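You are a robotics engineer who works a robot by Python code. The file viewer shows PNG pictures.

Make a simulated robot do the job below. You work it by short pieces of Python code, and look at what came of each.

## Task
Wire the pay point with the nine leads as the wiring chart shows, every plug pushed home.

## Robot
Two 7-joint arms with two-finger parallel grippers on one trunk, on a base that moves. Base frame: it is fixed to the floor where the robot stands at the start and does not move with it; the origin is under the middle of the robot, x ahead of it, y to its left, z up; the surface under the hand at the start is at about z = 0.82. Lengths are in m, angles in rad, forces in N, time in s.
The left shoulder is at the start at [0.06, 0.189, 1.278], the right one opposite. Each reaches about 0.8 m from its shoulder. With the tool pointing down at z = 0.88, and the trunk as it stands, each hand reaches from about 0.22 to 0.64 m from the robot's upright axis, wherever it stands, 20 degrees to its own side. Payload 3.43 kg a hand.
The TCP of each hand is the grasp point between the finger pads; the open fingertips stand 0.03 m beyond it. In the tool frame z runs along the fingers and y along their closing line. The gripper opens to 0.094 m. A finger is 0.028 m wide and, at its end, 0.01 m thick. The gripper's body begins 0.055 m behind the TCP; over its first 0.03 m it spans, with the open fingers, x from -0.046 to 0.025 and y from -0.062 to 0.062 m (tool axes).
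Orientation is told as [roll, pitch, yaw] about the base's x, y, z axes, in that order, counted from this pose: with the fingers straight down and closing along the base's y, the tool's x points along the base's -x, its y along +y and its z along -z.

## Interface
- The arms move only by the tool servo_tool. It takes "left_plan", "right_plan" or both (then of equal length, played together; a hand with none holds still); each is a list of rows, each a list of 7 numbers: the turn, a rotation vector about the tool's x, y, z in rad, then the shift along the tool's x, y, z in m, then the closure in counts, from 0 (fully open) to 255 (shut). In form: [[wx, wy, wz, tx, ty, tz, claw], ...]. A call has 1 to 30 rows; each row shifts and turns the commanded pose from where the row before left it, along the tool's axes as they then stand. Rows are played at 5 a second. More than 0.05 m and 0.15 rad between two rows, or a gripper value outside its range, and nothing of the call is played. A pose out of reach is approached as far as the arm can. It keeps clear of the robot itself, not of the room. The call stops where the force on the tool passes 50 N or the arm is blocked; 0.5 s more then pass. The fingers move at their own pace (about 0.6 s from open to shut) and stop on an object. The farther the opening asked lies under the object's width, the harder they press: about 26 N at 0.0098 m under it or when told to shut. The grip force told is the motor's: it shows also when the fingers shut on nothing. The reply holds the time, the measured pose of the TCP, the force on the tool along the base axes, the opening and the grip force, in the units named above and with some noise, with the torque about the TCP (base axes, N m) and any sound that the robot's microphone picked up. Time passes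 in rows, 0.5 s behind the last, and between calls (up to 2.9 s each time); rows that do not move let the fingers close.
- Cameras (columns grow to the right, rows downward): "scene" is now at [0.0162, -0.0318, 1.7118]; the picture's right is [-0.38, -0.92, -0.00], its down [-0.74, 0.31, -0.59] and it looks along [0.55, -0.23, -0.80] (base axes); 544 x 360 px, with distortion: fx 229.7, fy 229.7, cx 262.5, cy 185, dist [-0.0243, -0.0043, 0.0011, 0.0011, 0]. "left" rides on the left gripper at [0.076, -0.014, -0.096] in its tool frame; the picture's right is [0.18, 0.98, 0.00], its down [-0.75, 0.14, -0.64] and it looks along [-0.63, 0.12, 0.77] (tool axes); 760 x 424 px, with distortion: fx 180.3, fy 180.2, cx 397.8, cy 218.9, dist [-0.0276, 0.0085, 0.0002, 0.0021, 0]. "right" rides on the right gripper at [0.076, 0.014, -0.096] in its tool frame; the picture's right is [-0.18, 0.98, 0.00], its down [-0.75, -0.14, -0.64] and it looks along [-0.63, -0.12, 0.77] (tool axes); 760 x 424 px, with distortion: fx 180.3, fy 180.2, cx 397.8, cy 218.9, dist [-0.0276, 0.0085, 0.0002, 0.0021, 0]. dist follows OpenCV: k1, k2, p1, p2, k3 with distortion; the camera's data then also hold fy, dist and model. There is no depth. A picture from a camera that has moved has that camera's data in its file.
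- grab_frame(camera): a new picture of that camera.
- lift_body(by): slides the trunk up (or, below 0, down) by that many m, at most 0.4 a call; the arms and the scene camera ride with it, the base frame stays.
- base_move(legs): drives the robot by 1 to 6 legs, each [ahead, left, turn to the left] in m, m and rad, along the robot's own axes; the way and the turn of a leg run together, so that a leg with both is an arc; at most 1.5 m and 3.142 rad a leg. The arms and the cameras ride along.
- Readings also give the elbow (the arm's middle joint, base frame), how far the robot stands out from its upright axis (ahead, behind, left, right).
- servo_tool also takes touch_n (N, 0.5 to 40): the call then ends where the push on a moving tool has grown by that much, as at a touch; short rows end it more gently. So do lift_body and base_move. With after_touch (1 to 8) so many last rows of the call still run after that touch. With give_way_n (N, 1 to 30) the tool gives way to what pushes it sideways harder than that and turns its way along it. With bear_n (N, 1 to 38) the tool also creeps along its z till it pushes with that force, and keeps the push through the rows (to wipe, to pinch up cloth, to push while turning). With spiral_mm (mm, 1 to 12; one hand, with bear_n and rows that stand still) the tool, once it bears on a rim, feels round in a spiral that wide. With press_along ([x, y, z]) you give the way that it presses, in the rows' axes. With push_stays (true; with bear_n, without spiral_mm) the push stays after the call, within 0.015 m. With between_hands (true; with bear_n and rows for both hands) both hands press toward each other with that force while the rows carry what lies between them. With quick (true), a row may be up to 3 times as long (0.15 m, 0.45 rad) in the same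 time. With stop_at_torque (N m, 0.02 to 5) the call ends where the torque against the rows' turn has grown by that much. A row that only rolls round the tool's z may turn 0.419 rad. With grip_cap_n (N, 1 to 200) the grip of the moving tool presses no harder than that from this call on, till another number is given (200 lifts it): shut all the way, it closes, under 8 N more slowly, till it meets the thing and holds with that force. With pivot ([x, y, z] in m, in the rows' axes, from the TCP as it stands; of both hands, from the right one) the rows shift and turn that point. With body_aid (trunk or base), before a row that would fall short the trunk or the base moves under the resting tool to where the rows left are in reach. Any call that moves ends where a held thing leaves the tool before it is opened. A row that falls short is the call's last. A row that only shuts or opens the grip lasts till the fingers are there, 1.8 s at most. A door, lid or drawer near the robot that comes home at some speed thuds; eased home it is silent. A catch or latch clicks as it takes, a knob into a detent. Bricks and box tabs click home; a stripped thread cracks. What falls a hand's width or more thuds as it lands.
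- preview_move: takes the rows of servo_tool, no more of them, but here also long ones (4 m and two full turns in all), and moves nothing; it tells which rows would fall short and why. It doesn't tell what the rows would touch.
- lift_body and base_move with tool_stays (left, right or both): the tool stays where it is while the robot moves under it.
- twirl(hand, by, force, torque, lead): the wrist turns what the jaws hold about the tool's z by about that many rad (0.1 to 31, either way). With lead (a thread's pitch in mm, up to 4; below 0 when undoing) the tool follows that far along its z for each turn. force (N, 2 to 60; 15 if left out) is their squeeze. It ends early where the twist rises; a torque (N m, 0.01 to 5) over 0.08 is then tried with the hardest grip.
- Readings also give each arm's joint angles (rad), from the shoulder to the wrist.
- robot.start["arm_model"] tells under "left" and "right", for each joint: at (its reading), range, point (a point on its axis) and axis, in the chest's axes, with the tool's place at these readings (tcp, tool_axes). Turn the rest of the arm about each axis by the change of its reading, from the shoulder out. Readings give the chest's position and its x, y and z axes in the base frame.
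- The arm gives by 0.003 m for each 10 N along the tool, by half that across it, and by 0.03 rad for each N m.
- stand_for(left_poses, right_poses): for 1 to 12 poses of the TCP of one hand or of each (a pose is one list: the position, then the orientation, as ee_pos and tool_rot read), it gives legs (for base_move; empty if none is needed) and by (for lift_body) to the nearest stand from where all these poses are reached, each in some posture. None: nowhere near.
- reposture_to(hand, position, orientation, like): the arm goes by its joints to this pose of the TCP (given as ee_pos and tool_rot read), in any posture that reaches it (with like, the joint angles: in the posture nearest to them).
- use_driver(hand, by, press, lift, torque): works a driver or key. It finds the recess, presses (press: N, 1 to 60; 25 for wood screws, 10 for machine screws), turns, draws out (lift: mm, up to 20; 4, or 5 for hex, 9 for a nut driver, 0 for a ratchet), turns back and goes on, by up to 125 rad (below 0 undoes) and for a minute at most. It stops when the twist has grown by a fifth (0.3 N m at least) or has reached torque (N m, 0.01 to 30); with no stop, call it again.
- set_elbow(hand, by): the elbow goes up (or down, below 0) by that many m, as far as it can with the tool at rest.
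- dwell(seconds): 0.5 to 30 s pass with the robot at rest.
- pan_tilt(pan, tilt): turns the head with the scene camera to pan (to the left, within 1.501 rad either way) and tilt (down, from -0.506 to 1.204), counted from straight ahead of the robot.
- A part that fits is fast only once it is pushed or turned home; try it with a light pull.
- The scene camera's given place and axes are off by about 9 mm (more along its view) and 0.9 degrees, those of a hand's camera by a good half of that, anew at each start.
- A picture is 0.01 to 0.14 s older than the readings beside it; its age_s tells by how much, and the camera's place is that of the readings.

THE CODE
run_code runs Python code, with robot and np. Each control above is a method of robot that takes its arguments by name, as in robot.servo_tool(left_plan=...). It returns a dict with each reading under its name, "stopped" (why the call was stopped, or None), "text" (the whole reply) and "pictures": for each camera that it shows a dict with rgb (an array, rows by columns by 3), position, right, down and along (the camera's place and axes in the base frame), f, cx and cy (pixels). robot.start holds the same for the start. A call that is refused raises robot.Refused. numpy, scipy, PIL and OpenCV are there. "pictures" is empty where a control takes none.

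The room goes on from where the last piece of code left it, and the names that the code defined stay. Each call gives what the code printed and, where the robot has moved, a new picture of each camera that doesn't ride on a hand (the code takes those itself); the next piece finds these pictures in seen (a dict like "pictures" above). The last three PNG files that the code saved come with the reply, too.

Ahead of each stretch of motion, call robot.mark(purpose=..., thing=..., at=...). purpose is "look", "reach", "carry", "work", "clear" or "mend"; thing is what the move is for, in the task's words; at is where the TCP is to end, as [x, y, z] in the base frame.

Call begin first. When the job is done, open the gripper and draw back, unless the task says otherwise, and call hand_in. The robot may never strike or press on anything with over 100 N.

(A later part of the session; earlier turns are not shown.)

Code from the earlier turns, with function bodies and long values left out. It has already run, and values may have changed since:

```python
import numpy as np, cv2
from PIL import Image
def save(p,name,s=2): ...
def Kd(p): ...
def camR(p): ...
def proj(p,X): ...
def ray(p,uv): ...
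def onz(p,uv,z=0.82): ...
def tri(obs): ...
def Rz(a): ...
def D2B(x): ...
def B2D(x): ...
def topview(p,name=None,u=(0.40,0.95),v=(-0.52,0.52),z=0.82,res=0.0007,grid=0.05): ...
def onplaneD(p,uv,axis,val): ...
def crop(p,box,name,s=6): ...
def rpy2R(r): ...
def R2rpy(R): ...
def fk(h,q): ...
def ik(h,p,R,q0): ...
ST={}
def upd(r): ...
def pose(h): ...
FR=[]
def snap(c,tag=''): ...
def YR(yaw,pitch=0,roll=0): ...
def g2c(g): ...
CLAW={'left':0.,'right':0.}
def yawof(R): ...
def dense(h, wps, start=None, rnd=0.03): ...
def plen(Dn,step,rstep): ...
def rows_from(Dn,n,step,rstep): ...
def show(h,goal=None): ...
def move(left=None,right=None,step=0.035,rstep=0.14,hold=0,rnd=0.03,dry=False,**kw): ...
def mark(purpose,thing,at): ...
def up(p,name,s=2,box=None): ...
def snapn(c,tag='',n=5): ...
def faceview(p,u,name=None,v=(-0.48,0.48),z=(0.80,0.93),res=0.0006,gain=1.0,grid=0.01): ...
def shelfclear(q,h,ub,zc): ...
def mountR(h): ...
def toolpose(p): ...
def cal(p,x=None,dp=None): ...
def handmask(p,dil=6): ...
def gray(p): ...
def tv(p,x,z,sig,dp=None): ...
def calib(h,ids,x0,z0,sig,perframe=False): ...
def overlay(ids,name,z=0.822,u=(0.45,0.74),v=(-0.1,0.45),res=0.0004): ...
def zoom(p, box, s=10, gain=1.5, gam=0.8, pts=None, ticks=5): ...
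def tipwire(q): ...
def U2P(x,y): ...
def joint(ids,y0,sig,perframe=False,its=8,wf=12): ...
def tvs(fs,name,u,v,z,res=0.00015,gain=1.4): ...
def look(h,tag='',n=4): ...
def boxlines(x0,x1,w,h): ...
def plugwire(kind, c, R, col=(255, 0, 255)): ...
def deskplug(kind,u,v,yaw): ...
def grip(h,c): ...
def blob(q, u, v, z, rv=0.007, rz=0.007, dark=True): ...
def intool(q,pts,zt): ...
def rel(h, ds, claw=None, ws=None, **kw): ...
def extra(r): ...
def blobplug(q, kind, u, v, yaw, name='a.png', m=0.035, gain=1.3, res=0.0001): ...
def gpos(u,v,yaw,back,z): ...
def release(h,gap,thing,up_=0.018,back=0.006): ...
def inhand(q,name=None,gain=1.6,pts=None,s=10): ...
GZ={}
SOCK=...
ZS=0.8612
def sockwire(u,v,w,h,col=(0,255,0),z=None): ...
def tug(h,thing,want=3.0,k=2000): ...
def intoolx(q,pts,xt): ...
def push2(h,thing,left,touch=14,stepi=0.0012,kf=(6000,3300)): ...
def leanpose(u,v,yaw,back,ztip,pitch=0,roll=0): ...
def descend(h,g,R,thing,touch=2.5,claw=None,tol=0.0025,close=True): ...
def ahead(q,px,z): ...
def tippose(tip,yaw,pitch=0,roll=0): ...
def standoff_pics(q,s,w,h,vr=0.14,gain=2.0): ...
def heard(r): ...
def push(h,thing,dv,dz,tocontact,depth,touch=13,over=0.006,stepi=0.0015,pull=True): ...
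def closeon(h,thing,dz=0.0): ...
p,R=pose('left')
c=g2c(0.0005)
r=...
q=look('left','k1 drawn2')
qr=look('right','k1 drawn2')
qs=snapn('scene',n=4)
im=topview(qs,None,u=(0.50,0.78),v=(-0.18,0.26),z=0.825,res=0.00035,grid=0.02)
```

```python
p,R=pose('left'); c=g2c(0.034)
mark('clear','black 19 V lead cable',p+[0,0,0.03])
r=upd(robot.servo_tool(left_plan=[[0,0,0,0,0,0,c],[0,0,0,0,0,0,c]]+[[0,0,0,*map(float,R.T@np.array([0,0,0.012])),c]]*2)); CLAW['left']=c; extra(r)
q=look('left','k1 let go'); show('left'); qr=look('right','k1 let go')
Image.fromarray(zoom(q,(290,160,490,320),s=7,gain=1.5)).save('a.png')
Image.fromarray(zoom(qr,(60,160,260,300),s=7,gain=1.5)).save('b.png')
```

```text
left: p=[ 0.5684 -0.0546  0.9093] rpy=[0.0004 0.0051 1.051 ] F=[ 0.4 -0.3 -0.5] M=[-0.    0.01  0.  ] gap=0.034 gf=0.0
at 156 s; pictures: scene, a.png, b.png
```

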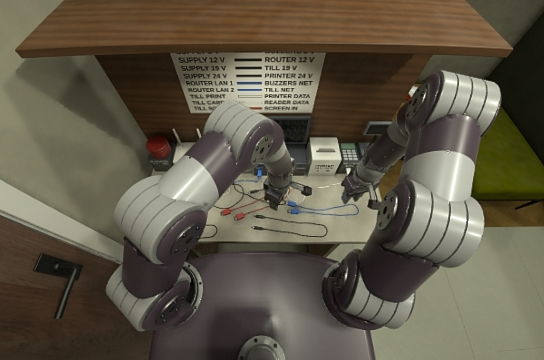

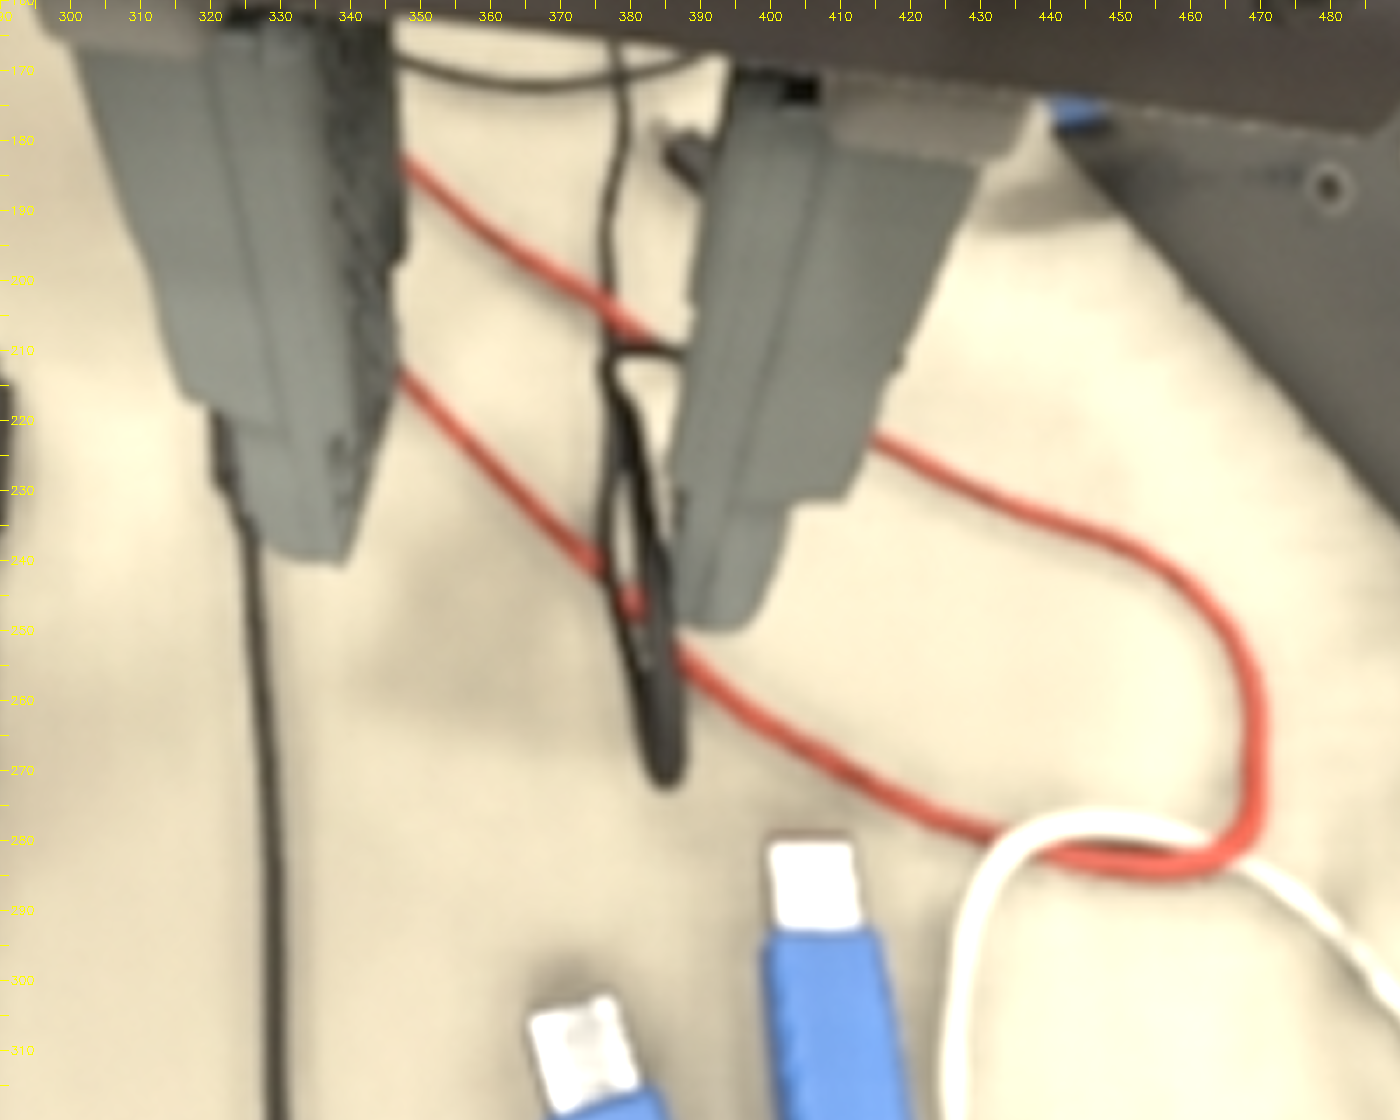

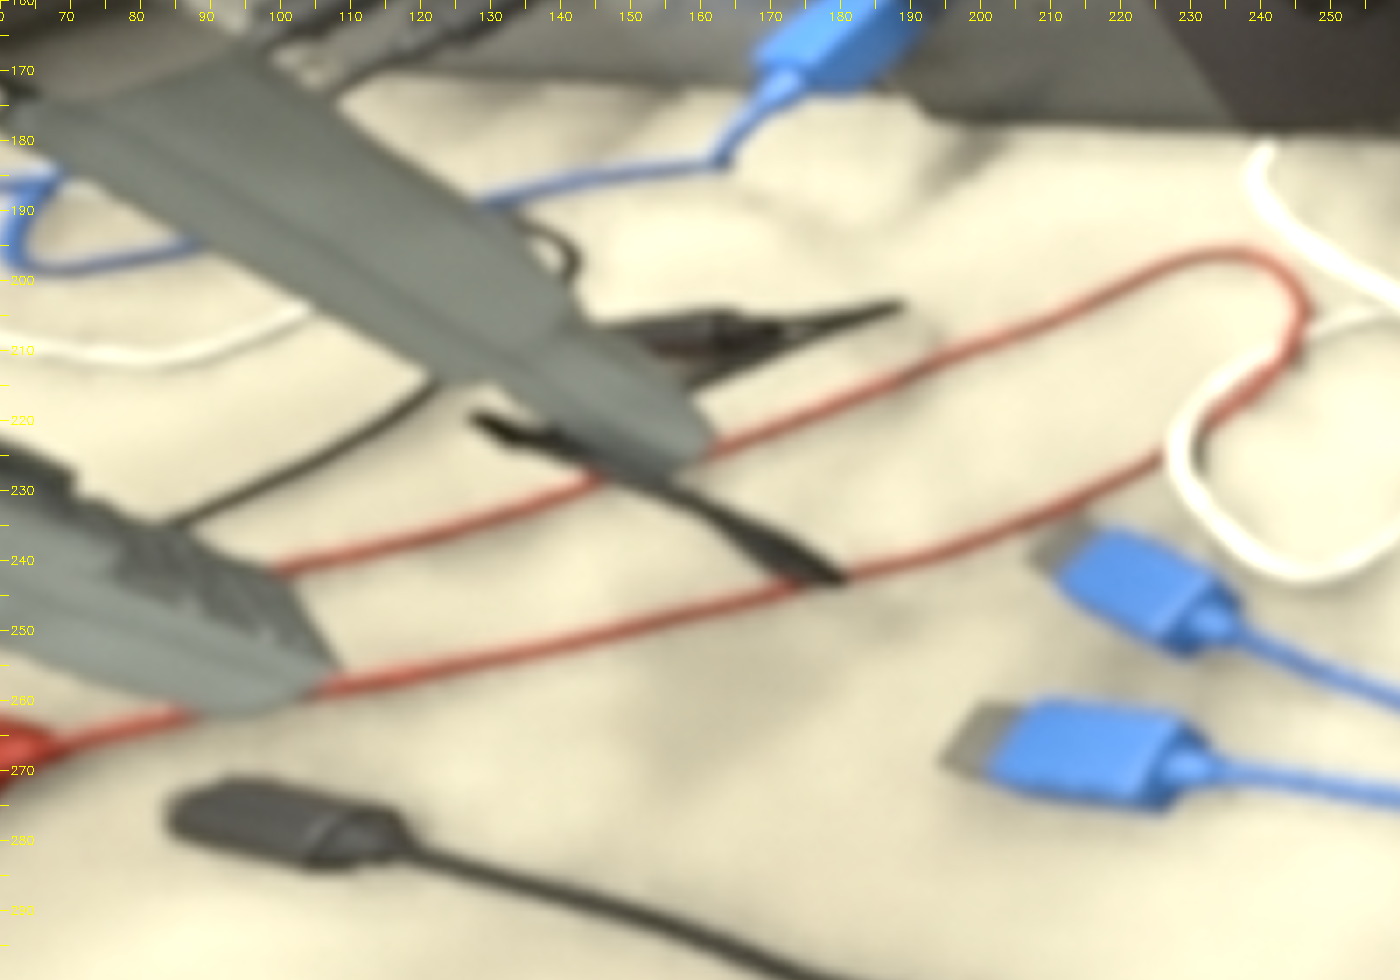

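```python
for a,b in [((385,271),(180,242)),((383,240),(128,220)),((381,225),(128,220)),((384,255),(140,223))]:
    X,e=tri([(q,U2P(*a)),(qr,U2P(*b))]); print(B2D(X),e)
qs=snapn('scene',n=6)
im=topview(qs,None,u=(0.58,0.70),v=(-0.04,0.10),z=0.828,res=0.00015,grid=0.01); Image.fromarray(np.clip(im*1.2,0,255).astype(np.uint8)).save('b.png')
print(B2D(onz(q,[U2P(384,178.5),U2P(387.5,181.5)],0.8255)))
```

```text
[ 0.5755 -0.0843  0.8555] [array([ 1. , -0.1]), array([-0.6,  0.7])]
[ 0.5696 -0.0812  0.9081] [array([ 1.2, -0.2]), array([-0.8,  0.7])]
[ 0.5758 -0.065   0.8985] [array([ 1.4, -0.3]), array([-0.9,  0.9])]
[ 0.5683 -0.0892  0.9042] [array([-0.4,  0.1]), array([ 0.2, -0.2])]
[[0.6384 0.0515 0.8255]
 [0.6406 0.0438 0.8255]]
at 156 s; pictures: b.png
```

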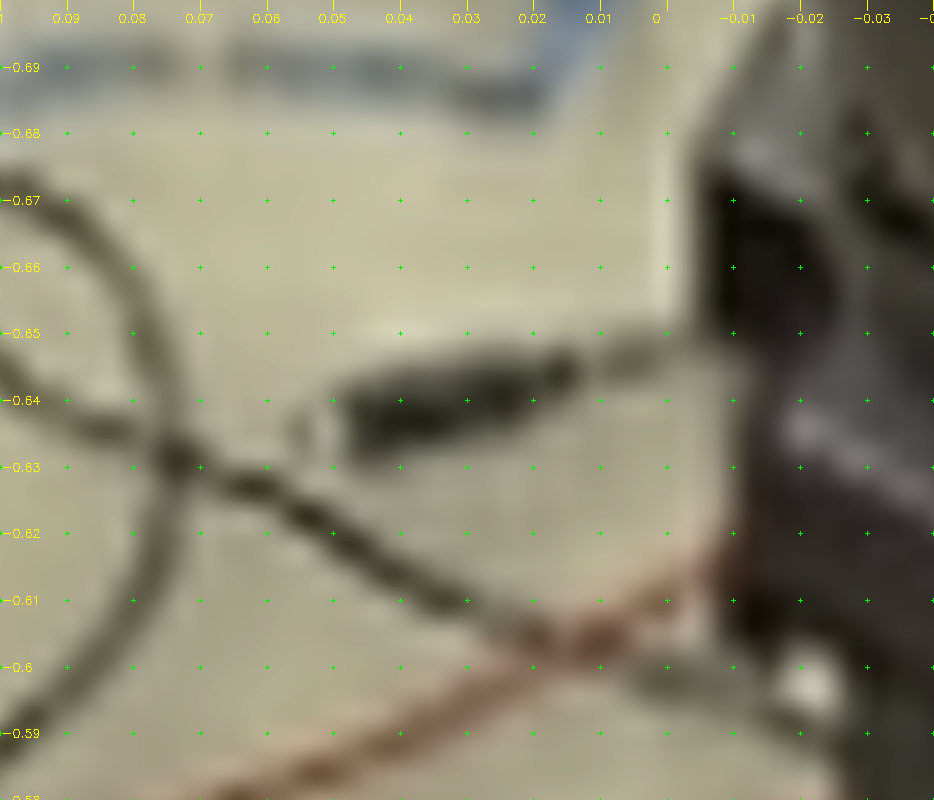

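```python
p,R=pose('left'); rt=np.array([np.sin(1.05),-np.cos(1.05),0])
mark('clear','black 19 V lead cable',p+rt*0.012+[0,0,0.035])
r=rel('left',[rt*0.007+[0,0,0.005],rt*0.005+[0,0,0.012],[0.002,0.004,0.012],[0.002,0.004,0.006]])
q=look('left','k1 let go2'); show('left'); qr=look('right','k1 let go2')
Image.fromarray(zoom(q,(290,160,490,320),s=7,gain=1.5)).save('a.png')
Image.fromarray(zoom(qr,(60,140,260,280),s=7,gain=1.5)).save('b.png')
```

```text
left: p=[ 0.5813 -0.0509  0.9431] rpy=[-0.001  0.004  1.049] F=[-0.5 -1.1 -0.6] M=[ 0.   -0.03 -0.03] gap=0.034 gf=0.1
left: p=[ 0.5815 -0.0523  0.9431] rpy=[0.0018 0.0059 1.0494] F=[-0.5 -1.1 -0.6] M=[ 0.   -0.03 -0.03] gap=0.034 gf=0.1
at 157 s; pictures: scene, a.png, b.png
```

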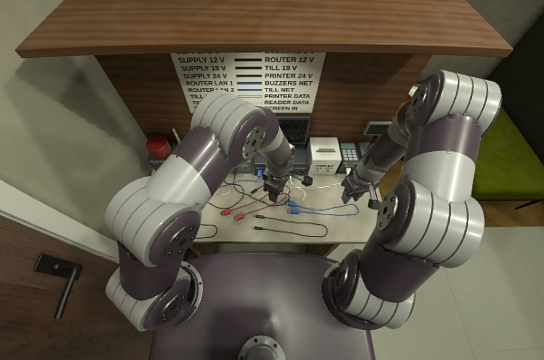

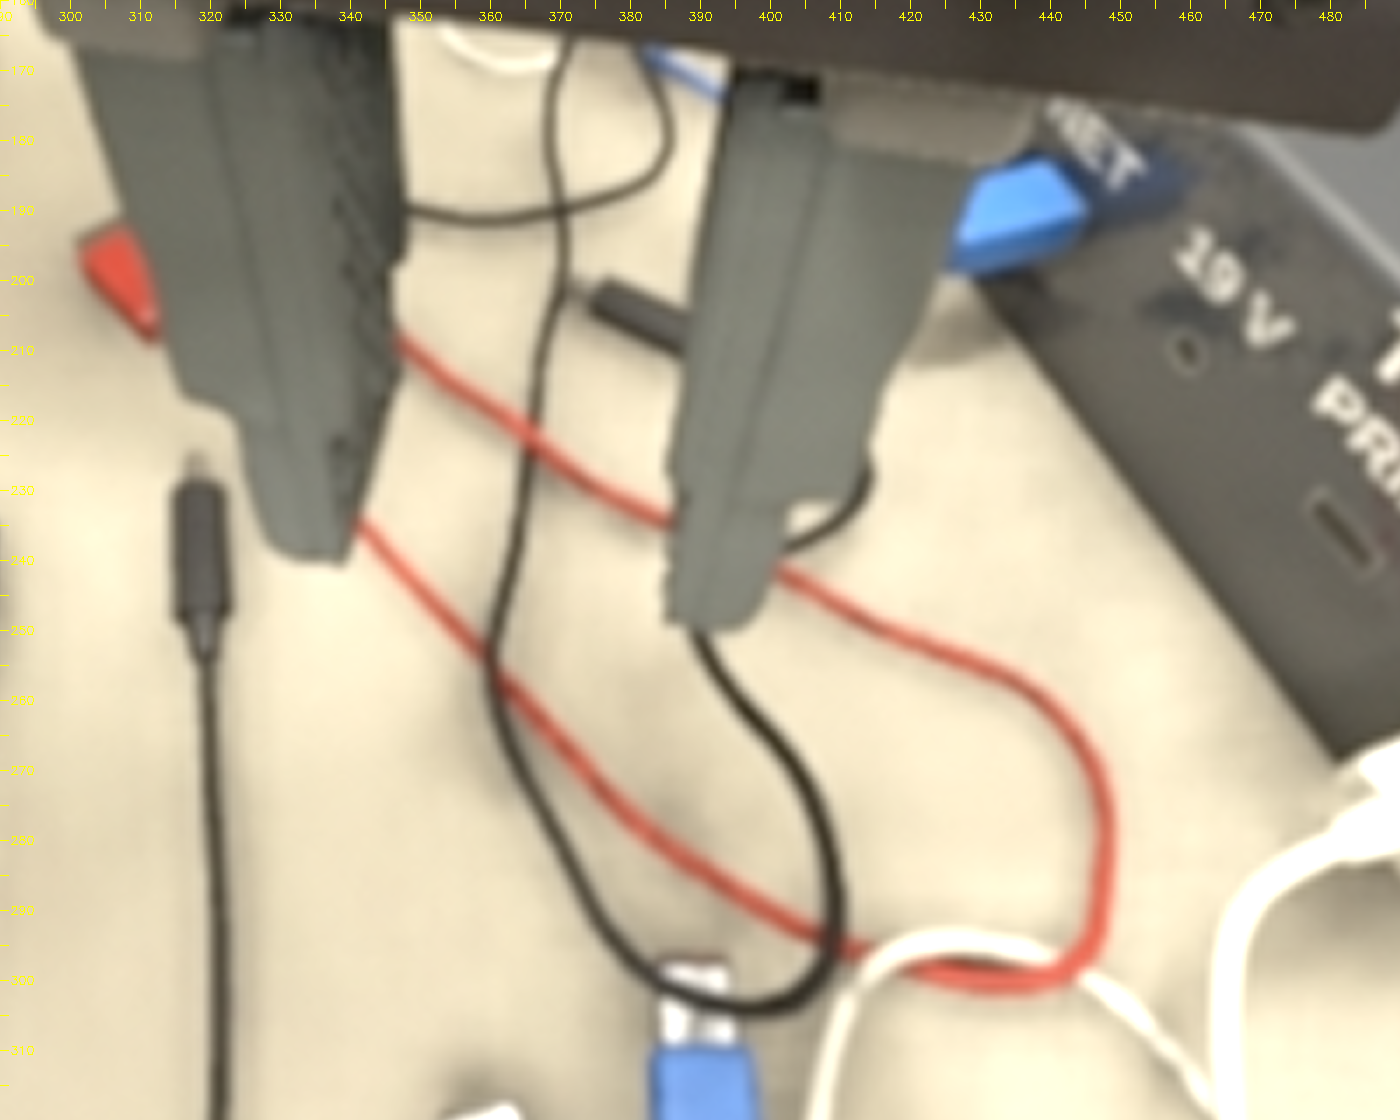

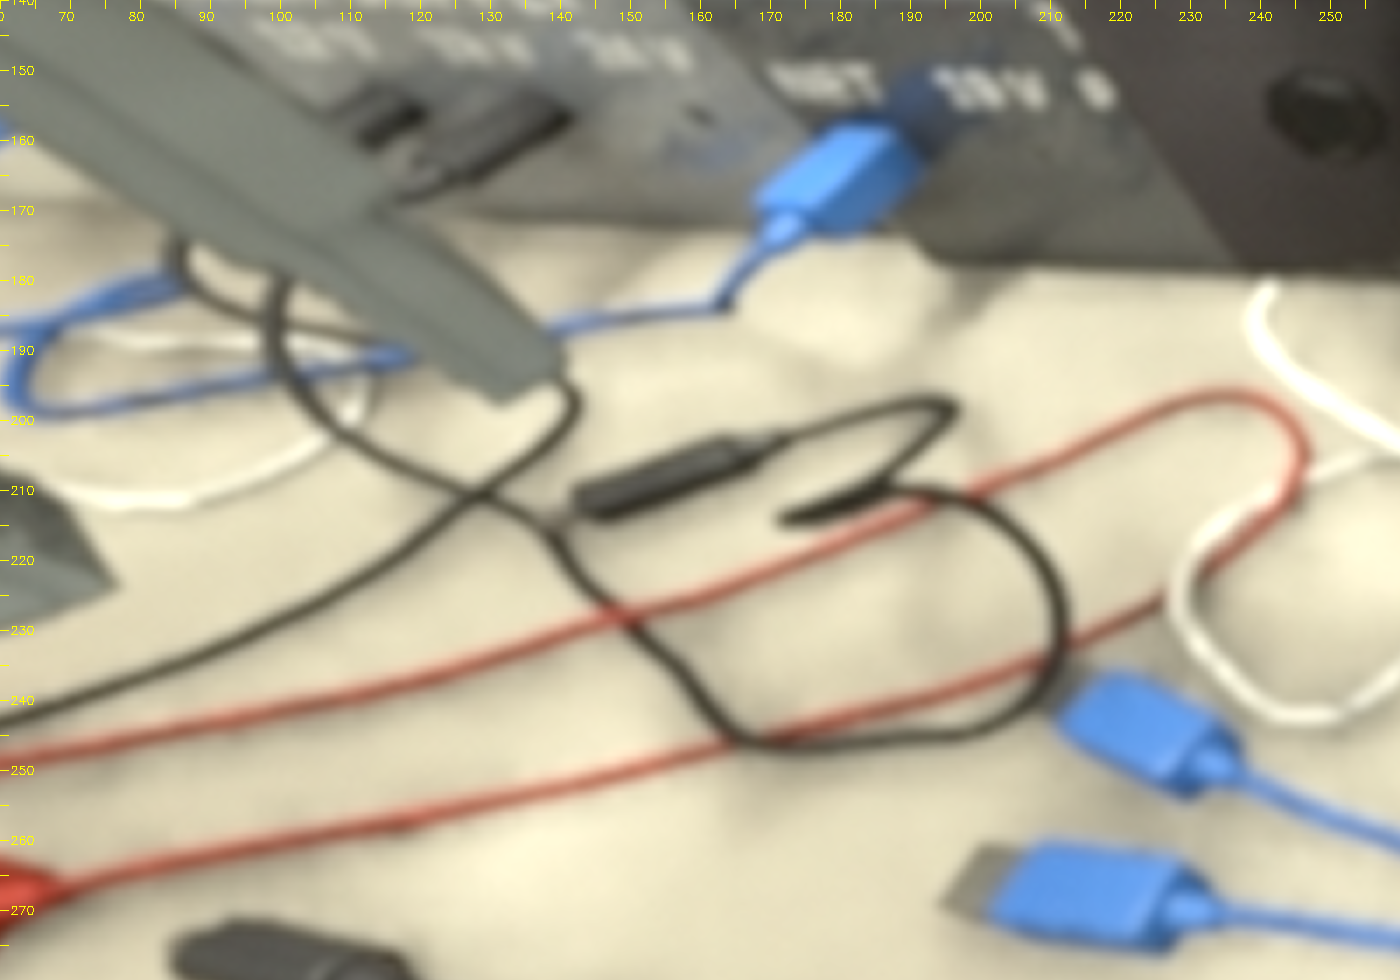

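```python
print(B2D(onz(q,[U2P(371.5,200.5),U2P(375.5,202.3),U2P(388,208.3)],0.8255)))
print(B2D(onz(qr,[U2P(140,214),U2P(144,212.3),U2P(165,205),U2P(172,202.7)],0.8255)))
X,e=tri([(q,U2P(375.5,202.3)),(qr,U2P(144,212.3))]); print(B2D(X),e)
X,e=tri([(q,U2P(414,228)),(qr,U2P(196,198))]); print(B2D(X),e)
qs=snapn('scene',n=6)
im=topview(qs,None,u=(0.58,0.70),v=(-0.04,0.10),z=0.828,res=0.0002,grid=0.01)
im2=topview(q,None,u=(0.58,0.70),v=(-0.04,0.10),z=0.826,res=0.0002,grid=0.01)
Image.fromarray(np.clip(np.hstack([im,im2])*1.2,0,255).astype(np.uint8)).save('b.png')
```

```text
[[0.6298 0.0458 0.8255]
 [0.6344 0.0402 0.8255]
 [0.648  0.0226 0.8255]]
[[0.6315 0.0496 0.8255]
 [0.6351 0.0462 0.8255]
 [0.6513 0.0247 0.8255]
 [0.6566 0.0169 0.8255]]
[0.6312 0.0353 0.8322] [array([ 0.5, -0. ]), array([-0.5,  0.4])]
[ 0.6638 -0.0252  0.8323] [array([ 0.4, -0.1]), array([-0.2,  0.3])]
at 157 s; pictures: b.png
```

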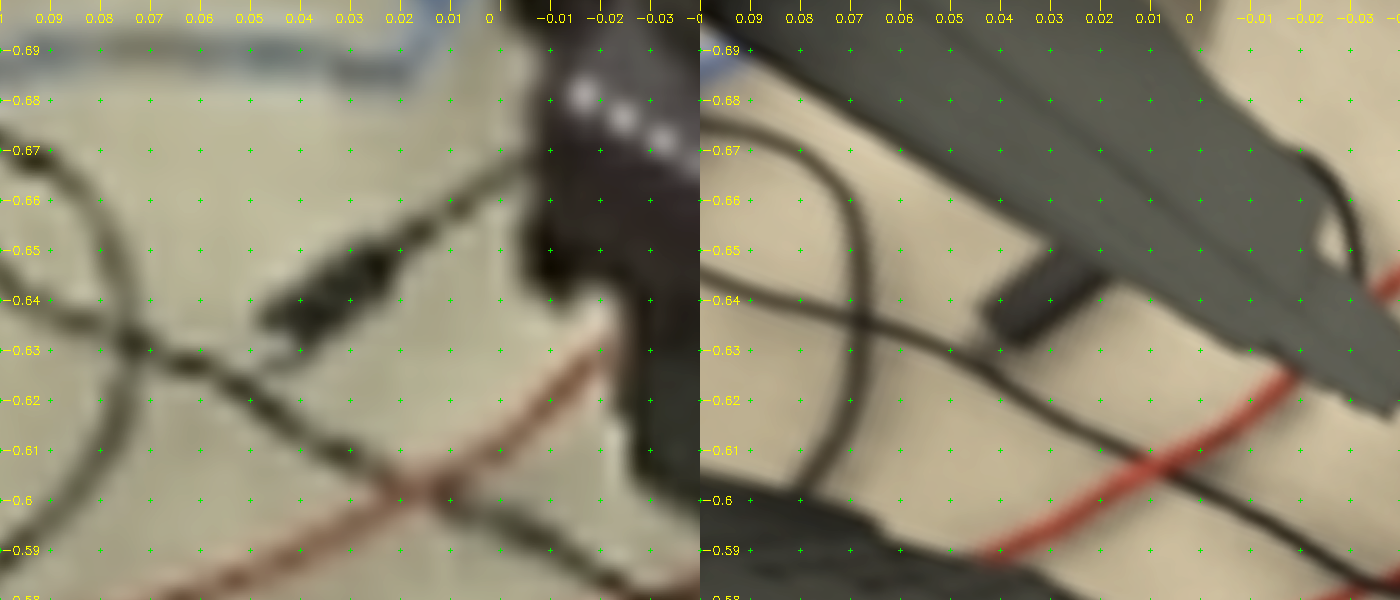

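```python
yw=2.2; c=g2c(0.018); g=gpos(0.642,0.029,yw,0.006,0.8525)
W=[([0.625,0.0,0.925],YR(1.8),c),(g+[0,0,0.04],YR(yw),c),(g+[0,0,0.02],YR(yw),c)]
P_=robot.preview_move(left_plan=rows_from(dense('left',W,rnd=0.015),12,0.03,0.14)); print(P_['text'])
if 'every row is in reach' in P_['text']:
    mark('reach','black 19 V lead, loose plug',g)
    r=move(left=W,step=0.025,rnd=0.015)
    q=look('left','k1 far hover4'); show('left')
    blobplug(q,'black',0.642,0.029,yw,'a.png',m=0.035,res=0.0001,gain=1.6)
    inhand(q,'b.png')
```

```text
every row is in reach
left: p=[0.646  0.0255 0.8719] rpy=[-0.004 -0.003  2.203] F=[0.3 0.7 0.1] M=[ 0.01 -0.01 -0.01] gap=0.0176 gf=0.1 err_mm=[ 0.5  1.4 -0.6]
left: p=[0.6471 0.0264 0.8729] rpy=[-0.0035 -0.0013  2.2029] F=[0.3 0.7 0.1] M=[ 0.01 -0.01 -0.01] gap=0.0176 gf=0.1
at 160 s; pictures: scene, a.png, b.png
```

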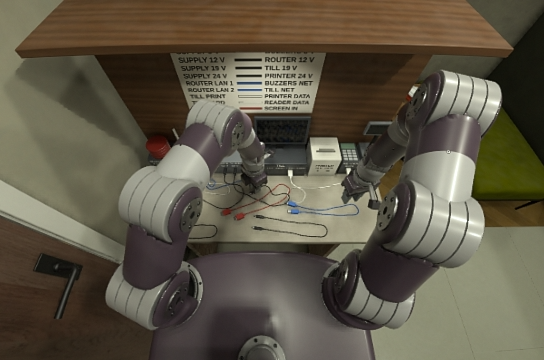

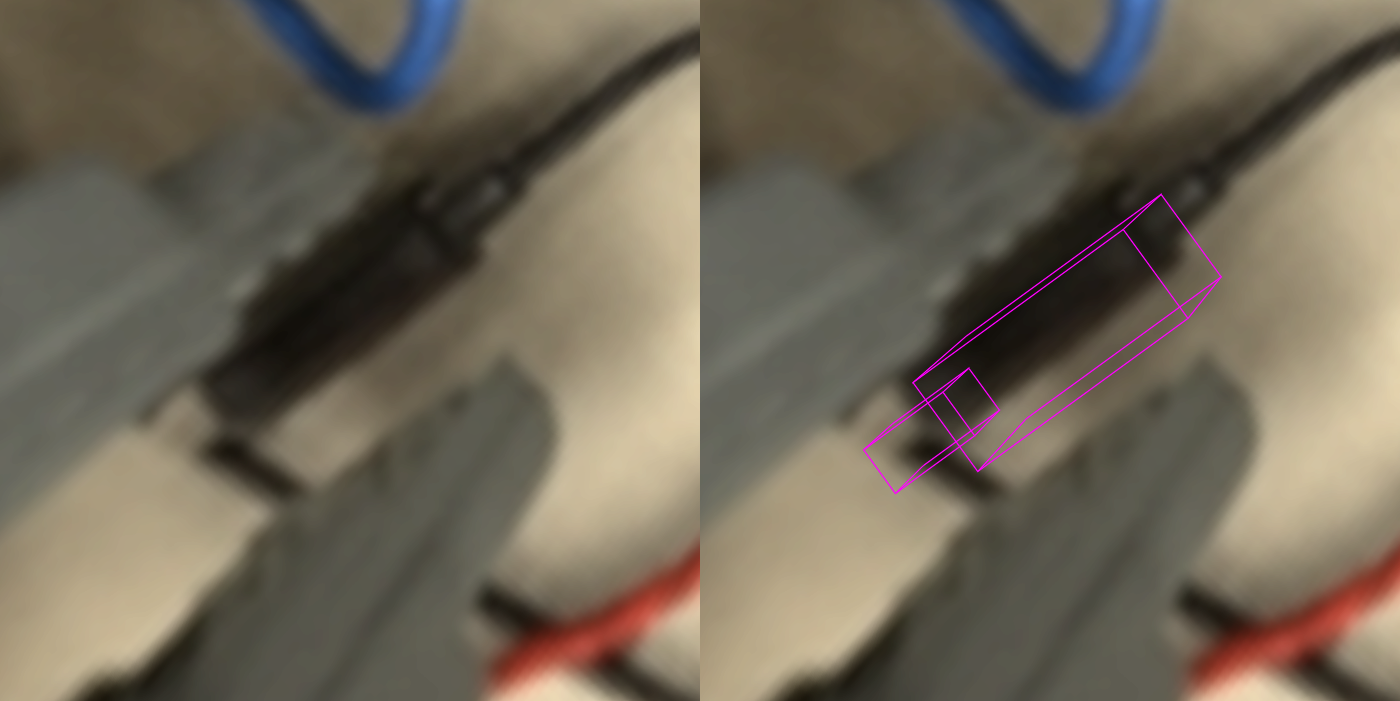

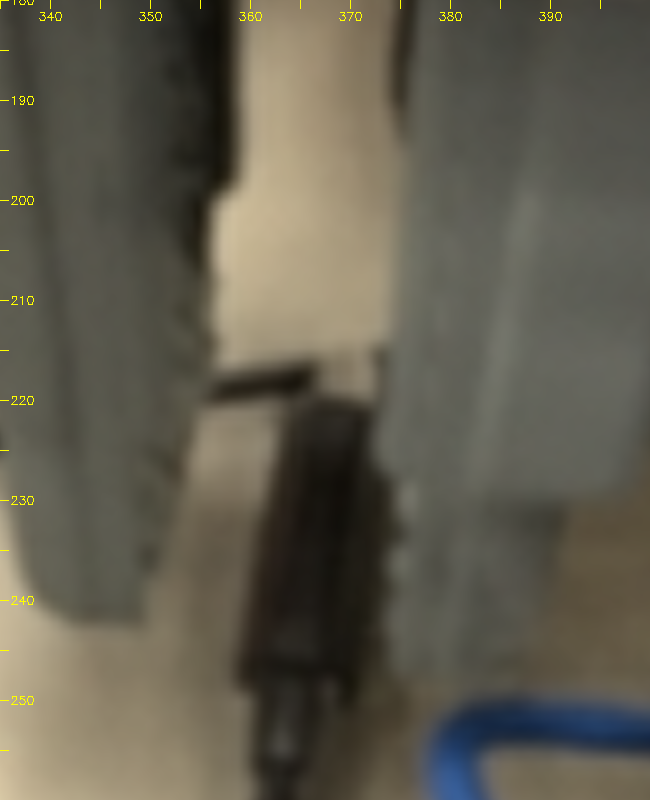

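```python
T=B2D(q['T']); rt=np.array([np.sin(yw),-np.cos(yw),0])
g=np.r_[(T+0.0018*rt)[:2],0.8525]
q0,q1=descend('left',g,YR(yw),'black 19 V lead, loose plug')
Image.fromarray(np.hstack([inhand(q0,gain=2.0),inhand(q1,gain=2.0)])).save('a.png')
```

```text
left: p=[0.647  0.0267 0.8532] rpy=[-0.004 -0.001  2.203] F=[0.4 0.5 0.1] M=[ 0.01 -0.03 -0.03] gap=0.0176 gf=0.0 err_mm=[-1.6 -0.8  0.7]
left: p=[0.6461 0.0269 0.8535] rpy=[-0.0022 -0.0012  2.2012] F=[0.4 0.5 0.1] M=[ 0.01 -0.03 -0.03] gap=0.0176 gf=0.0
left: p=[0.6453 0.0263 0.8527] rpy=[-0.004 -0.003  2.203] F=[-0.9  1.2  0.1] M=[ 0.02  0.01 -0.03] gap=0.0106 gf=25.6
left: p=[0.6484 0.0263 0.8535] rpy=[-0.003  -0.0029  2.202 ] F=[-0.9  1.2  0.1] M=[ 0.02  0.01 -0.03] gap=0.0106 gf=25.6
grasp z 0.8532089869189533 goal 0.8525
at 162 s; pictures: scene, a.png
```

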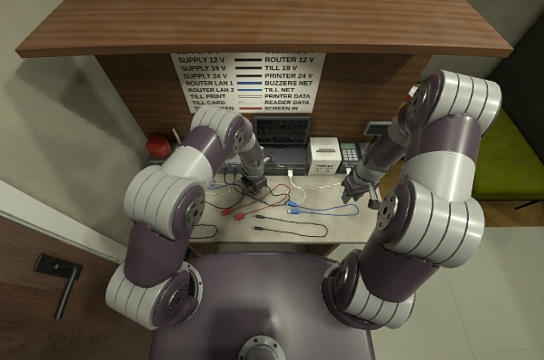

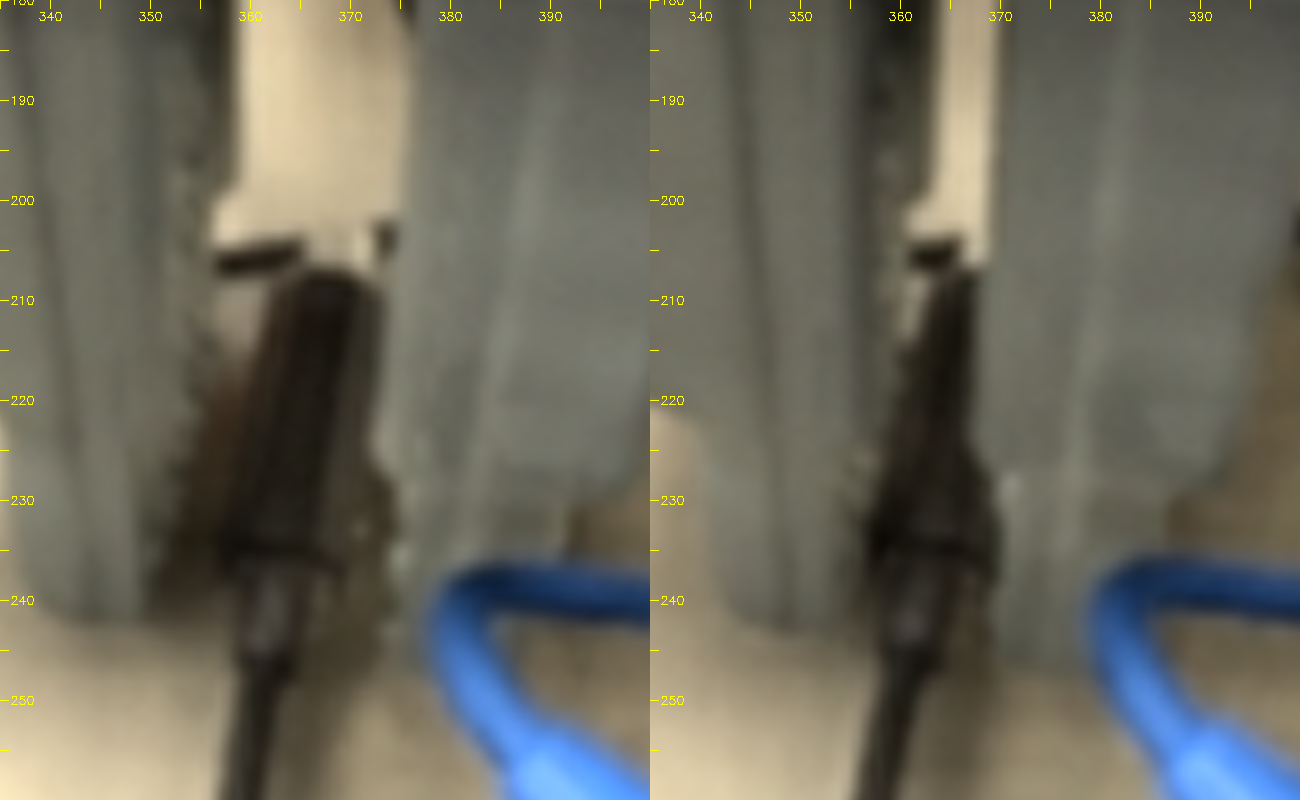

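```python
p,R=pose('left'); u,v=SOCK['t19']; Tz=GZ['left']+0.0353; T=np.array([u-0.037,v+0.0003,Tz])
mark('carry','black 19 V lead to TILL 19 V',T)
r=move(left=[(p+[-0.004,-0.002,0.045],R,255),([0.63,-0.01,0.91],YR(1.1),255),([T[0]-0.035,T[1],Tz+0.004],YR(0.05),255),([T[0]-0.018,T[1],Tz],YR(0),255),(T,YR(0),255)],step=0.025,rnd=0.012)
q=look('left','t19_standoff'); show('left')
standoff_pics(q,'t19',0.006,0.006,vr=0.13,gain=2.2)
```

```text
left: p=[ 0.6786 -0.031   0.8878] rpy=[-0.005  0.001  0.002] F=[ 0.   0.  -0.2] M=[-0.04 -0.02 -0.02] gap=0.0106 gf=26.1 err_mm=[-2.4  1.7 -0.7]
left: p=[ 0.6774 -0.0322  0.8872] rpy=[-0.0059 -0.0018  0.0014] F=[ 0.   0.  -0.2] M=[-0.04 -0.02 -0.02] gap=0.0106 gf=26.1
at 167 s; pictures: scene, a.png, b.png, c.png
```

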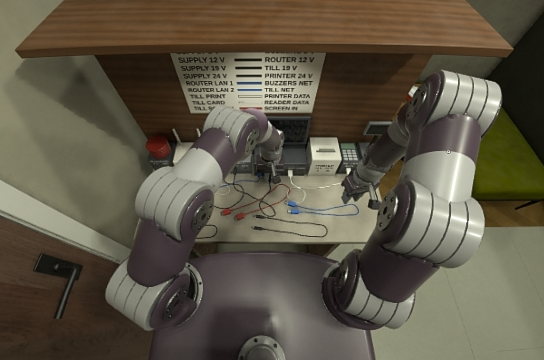

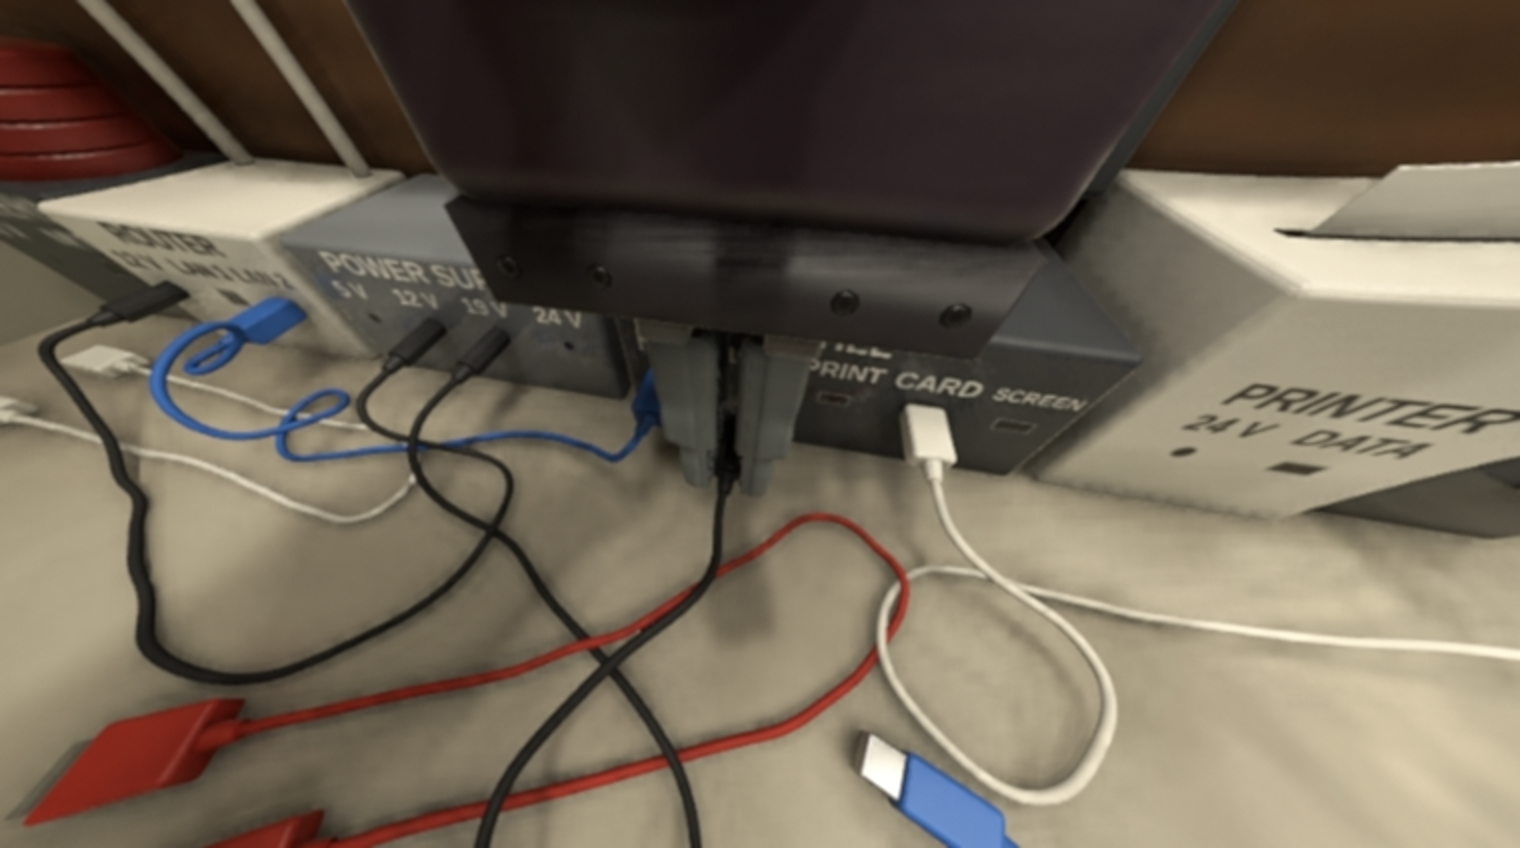

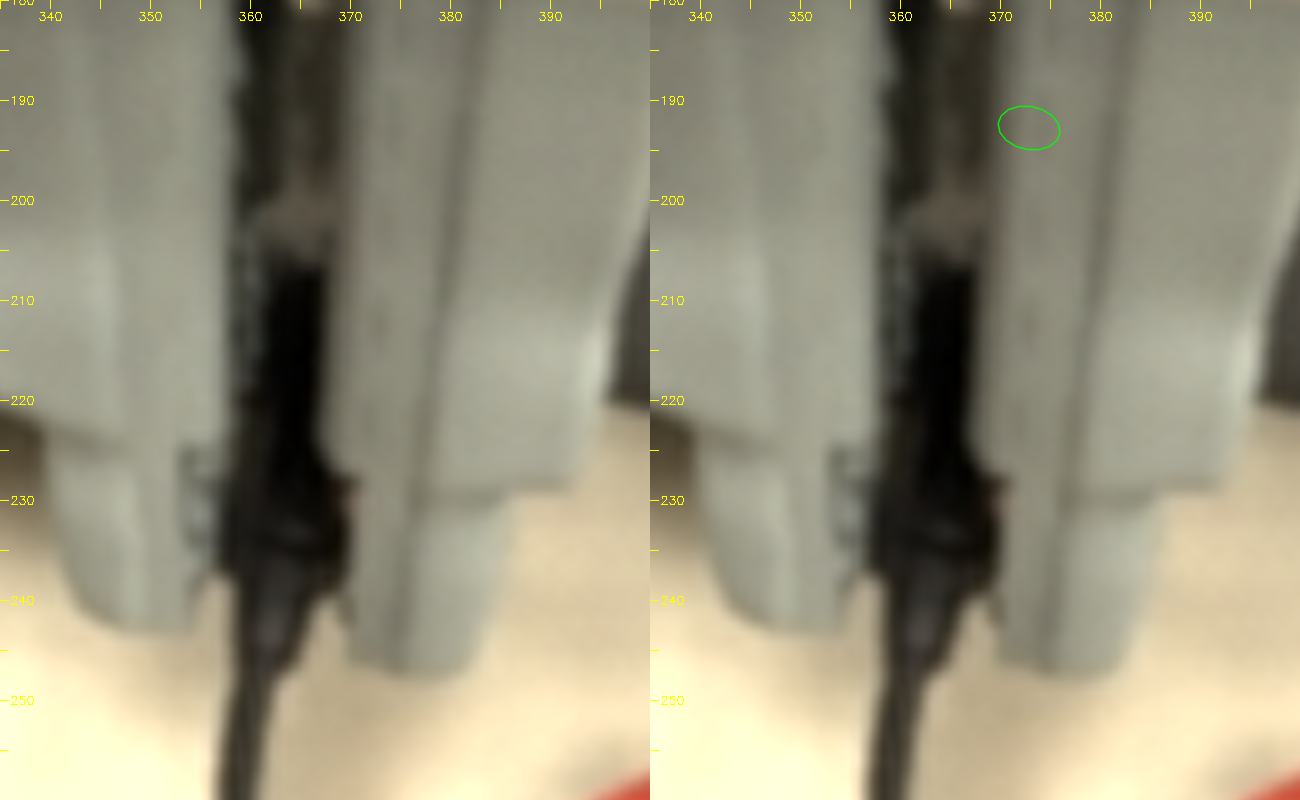

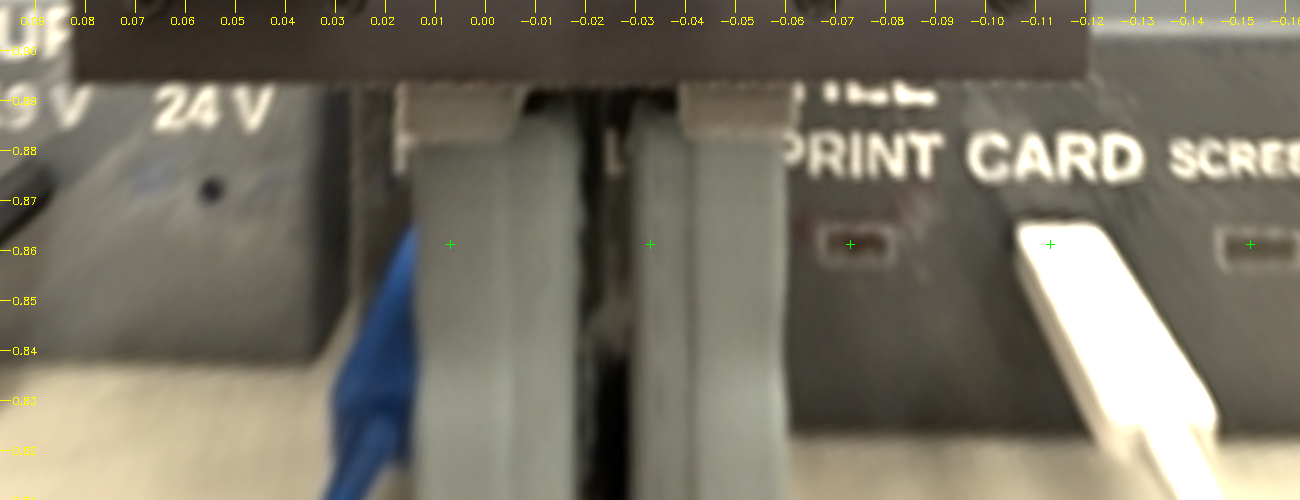

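```python
ids=[p['id'] for p in FR if ('tnet' in p['tag'].lower() or 'till' in p['tag'].lower() or 'tcard' in p['tag'].lower())]
for i in ids: print(i,FR[i]['cam'],FR[i]['tag'],np.round(B2D(cal(FR[i])['T']),4))
ims=[]
for qq in [cal(FR[i]) for i in ids if 'stand' in FR[i]['tag']]+[q]:
    im=faceview(qq,0.718,None,v=(-0.18,0.04),z=(0.81,0.89),res=0.00016,gain=2.0)
    for k,(a,b) in SOCK.items():
        if abs(a-0.718)<0.001: cv2.drawMarker(im,(int(round((0.04-b)/0.00016)),int(round((0.89-ZS)/0.00016))),(0,255,0),cv2.MARKER_CROSS,9,1)
    ims.append(im)
Image.fromarray(np.vstack(ims)).save('a.png')
print(blob(q,0.718,-0.074,0.861,rv=0.009,rz=0.0045)); print(GZ)
```

```text
26 left tnet_standoff [0.6782 0.0055 0.891 ]
27 left blue plug into TILL NET [0.6988 0.0068 0.8914]
28 left tnet_done [0.6987 0.0072 0.8902]
30 left tnet_done [0.6973 0.0062 0.8908]
33 left a plug of the black lead by the till down [ 0.6529 -0.1598  0.8542]
72 right tcard_standoff [ 0.6783 -0.1115  0.8898]
73 right white plug in TILL CARD [ 0.7    -0.1119  0.8916]
74 right white plug in TILL CARD done [ 0.701  -0.113   0.8896]
(array([341.7329, 223.9829]), np.float64(-0.07502087591187502), np.float64(0.8613615510437929))
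{'left': np.float64(0.8532089869189533), 'right': np.float64(0.8533185237184211)}
at 167 s; pictures: a.png
```

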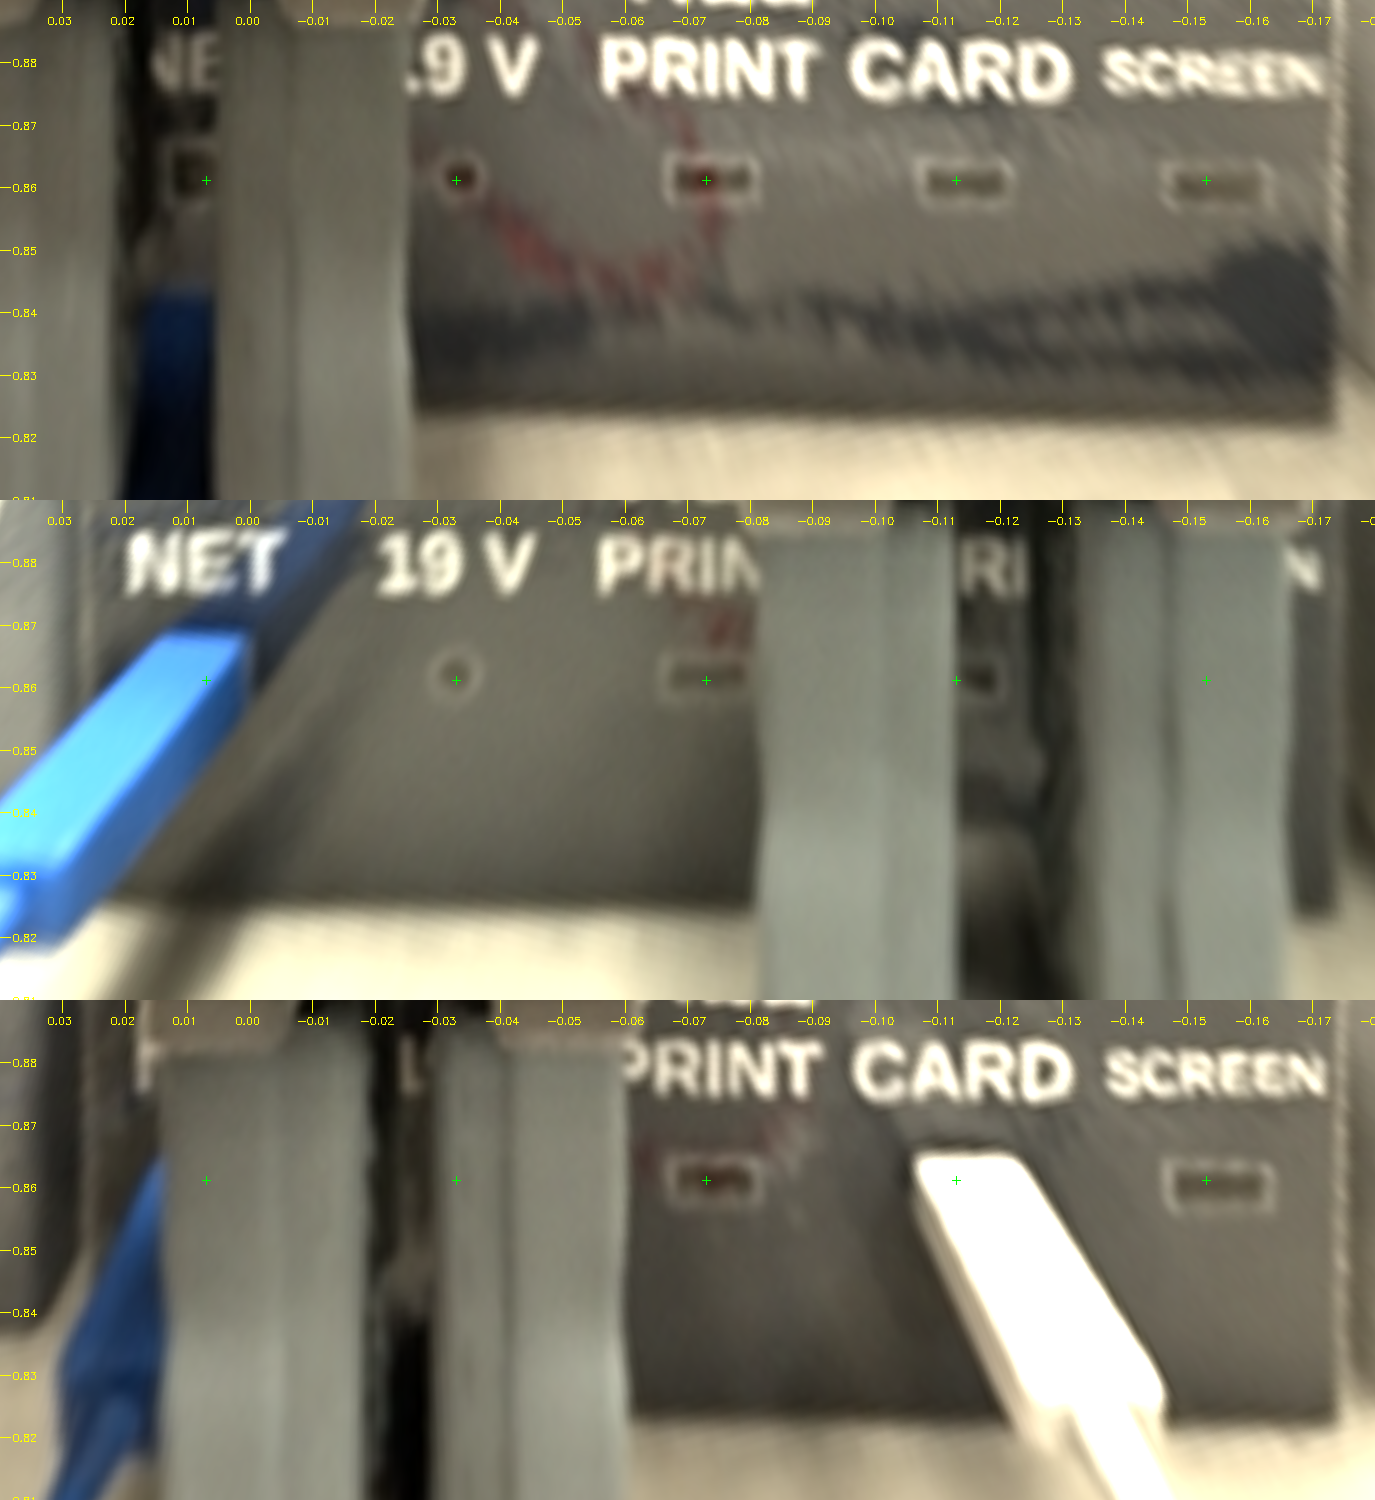

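```python
q=push('left','black plug in TILL 19 V',-0.0014,0.0015,0.0116,0.010)
up(q,'a.png')
```

```text
>> stopped in row 15 (left hand): the force on the tool changed by as much as was asked; the commanded pose now lies on the row's line, as far along as the tool got | heard: snap | stopped in row 15 (left hand): the force on the tool changed by as much as was asked; the commanded pose now lies on the row's line, as far along as the tool got
left: p=[ 0.6998 -0.034   0.8887] rpy=[-0.005  0.005 -0.004] F=[-4.1  3.1  0.6] M=[0.04 0.07 0.01] gap=0.0106 gf=25.9
went [22.3 -1.8  1.5] of 21.6
left: p=[ 0.7    -0.0343  0.8891] rpy=[-0.0033  0.0041 -0.0024] F=[-4.1  3.1  0.6] M=[0.04 0.07 0.01] gap=0.0106 gf=25.9
left: p=[ 0.6994 -0.034   0.8885] rpy=[-0.004 -0.008  0.   ] F=[ 4.1  3.1 -0.1] M=[ 0.07 -0.09  0.03] gap=0.0106 gf=26.0
left: p=[ 0.6981 -0.0335  0.8895] rpy=[-0.0012 -0.0065  0.0004] F=[ 4.1  3.1 -0.1] M=[ 0.07 -0.09  0.03] gap=0.0106 gf=26.0
at 171 s; pictures: scene, a.png
```

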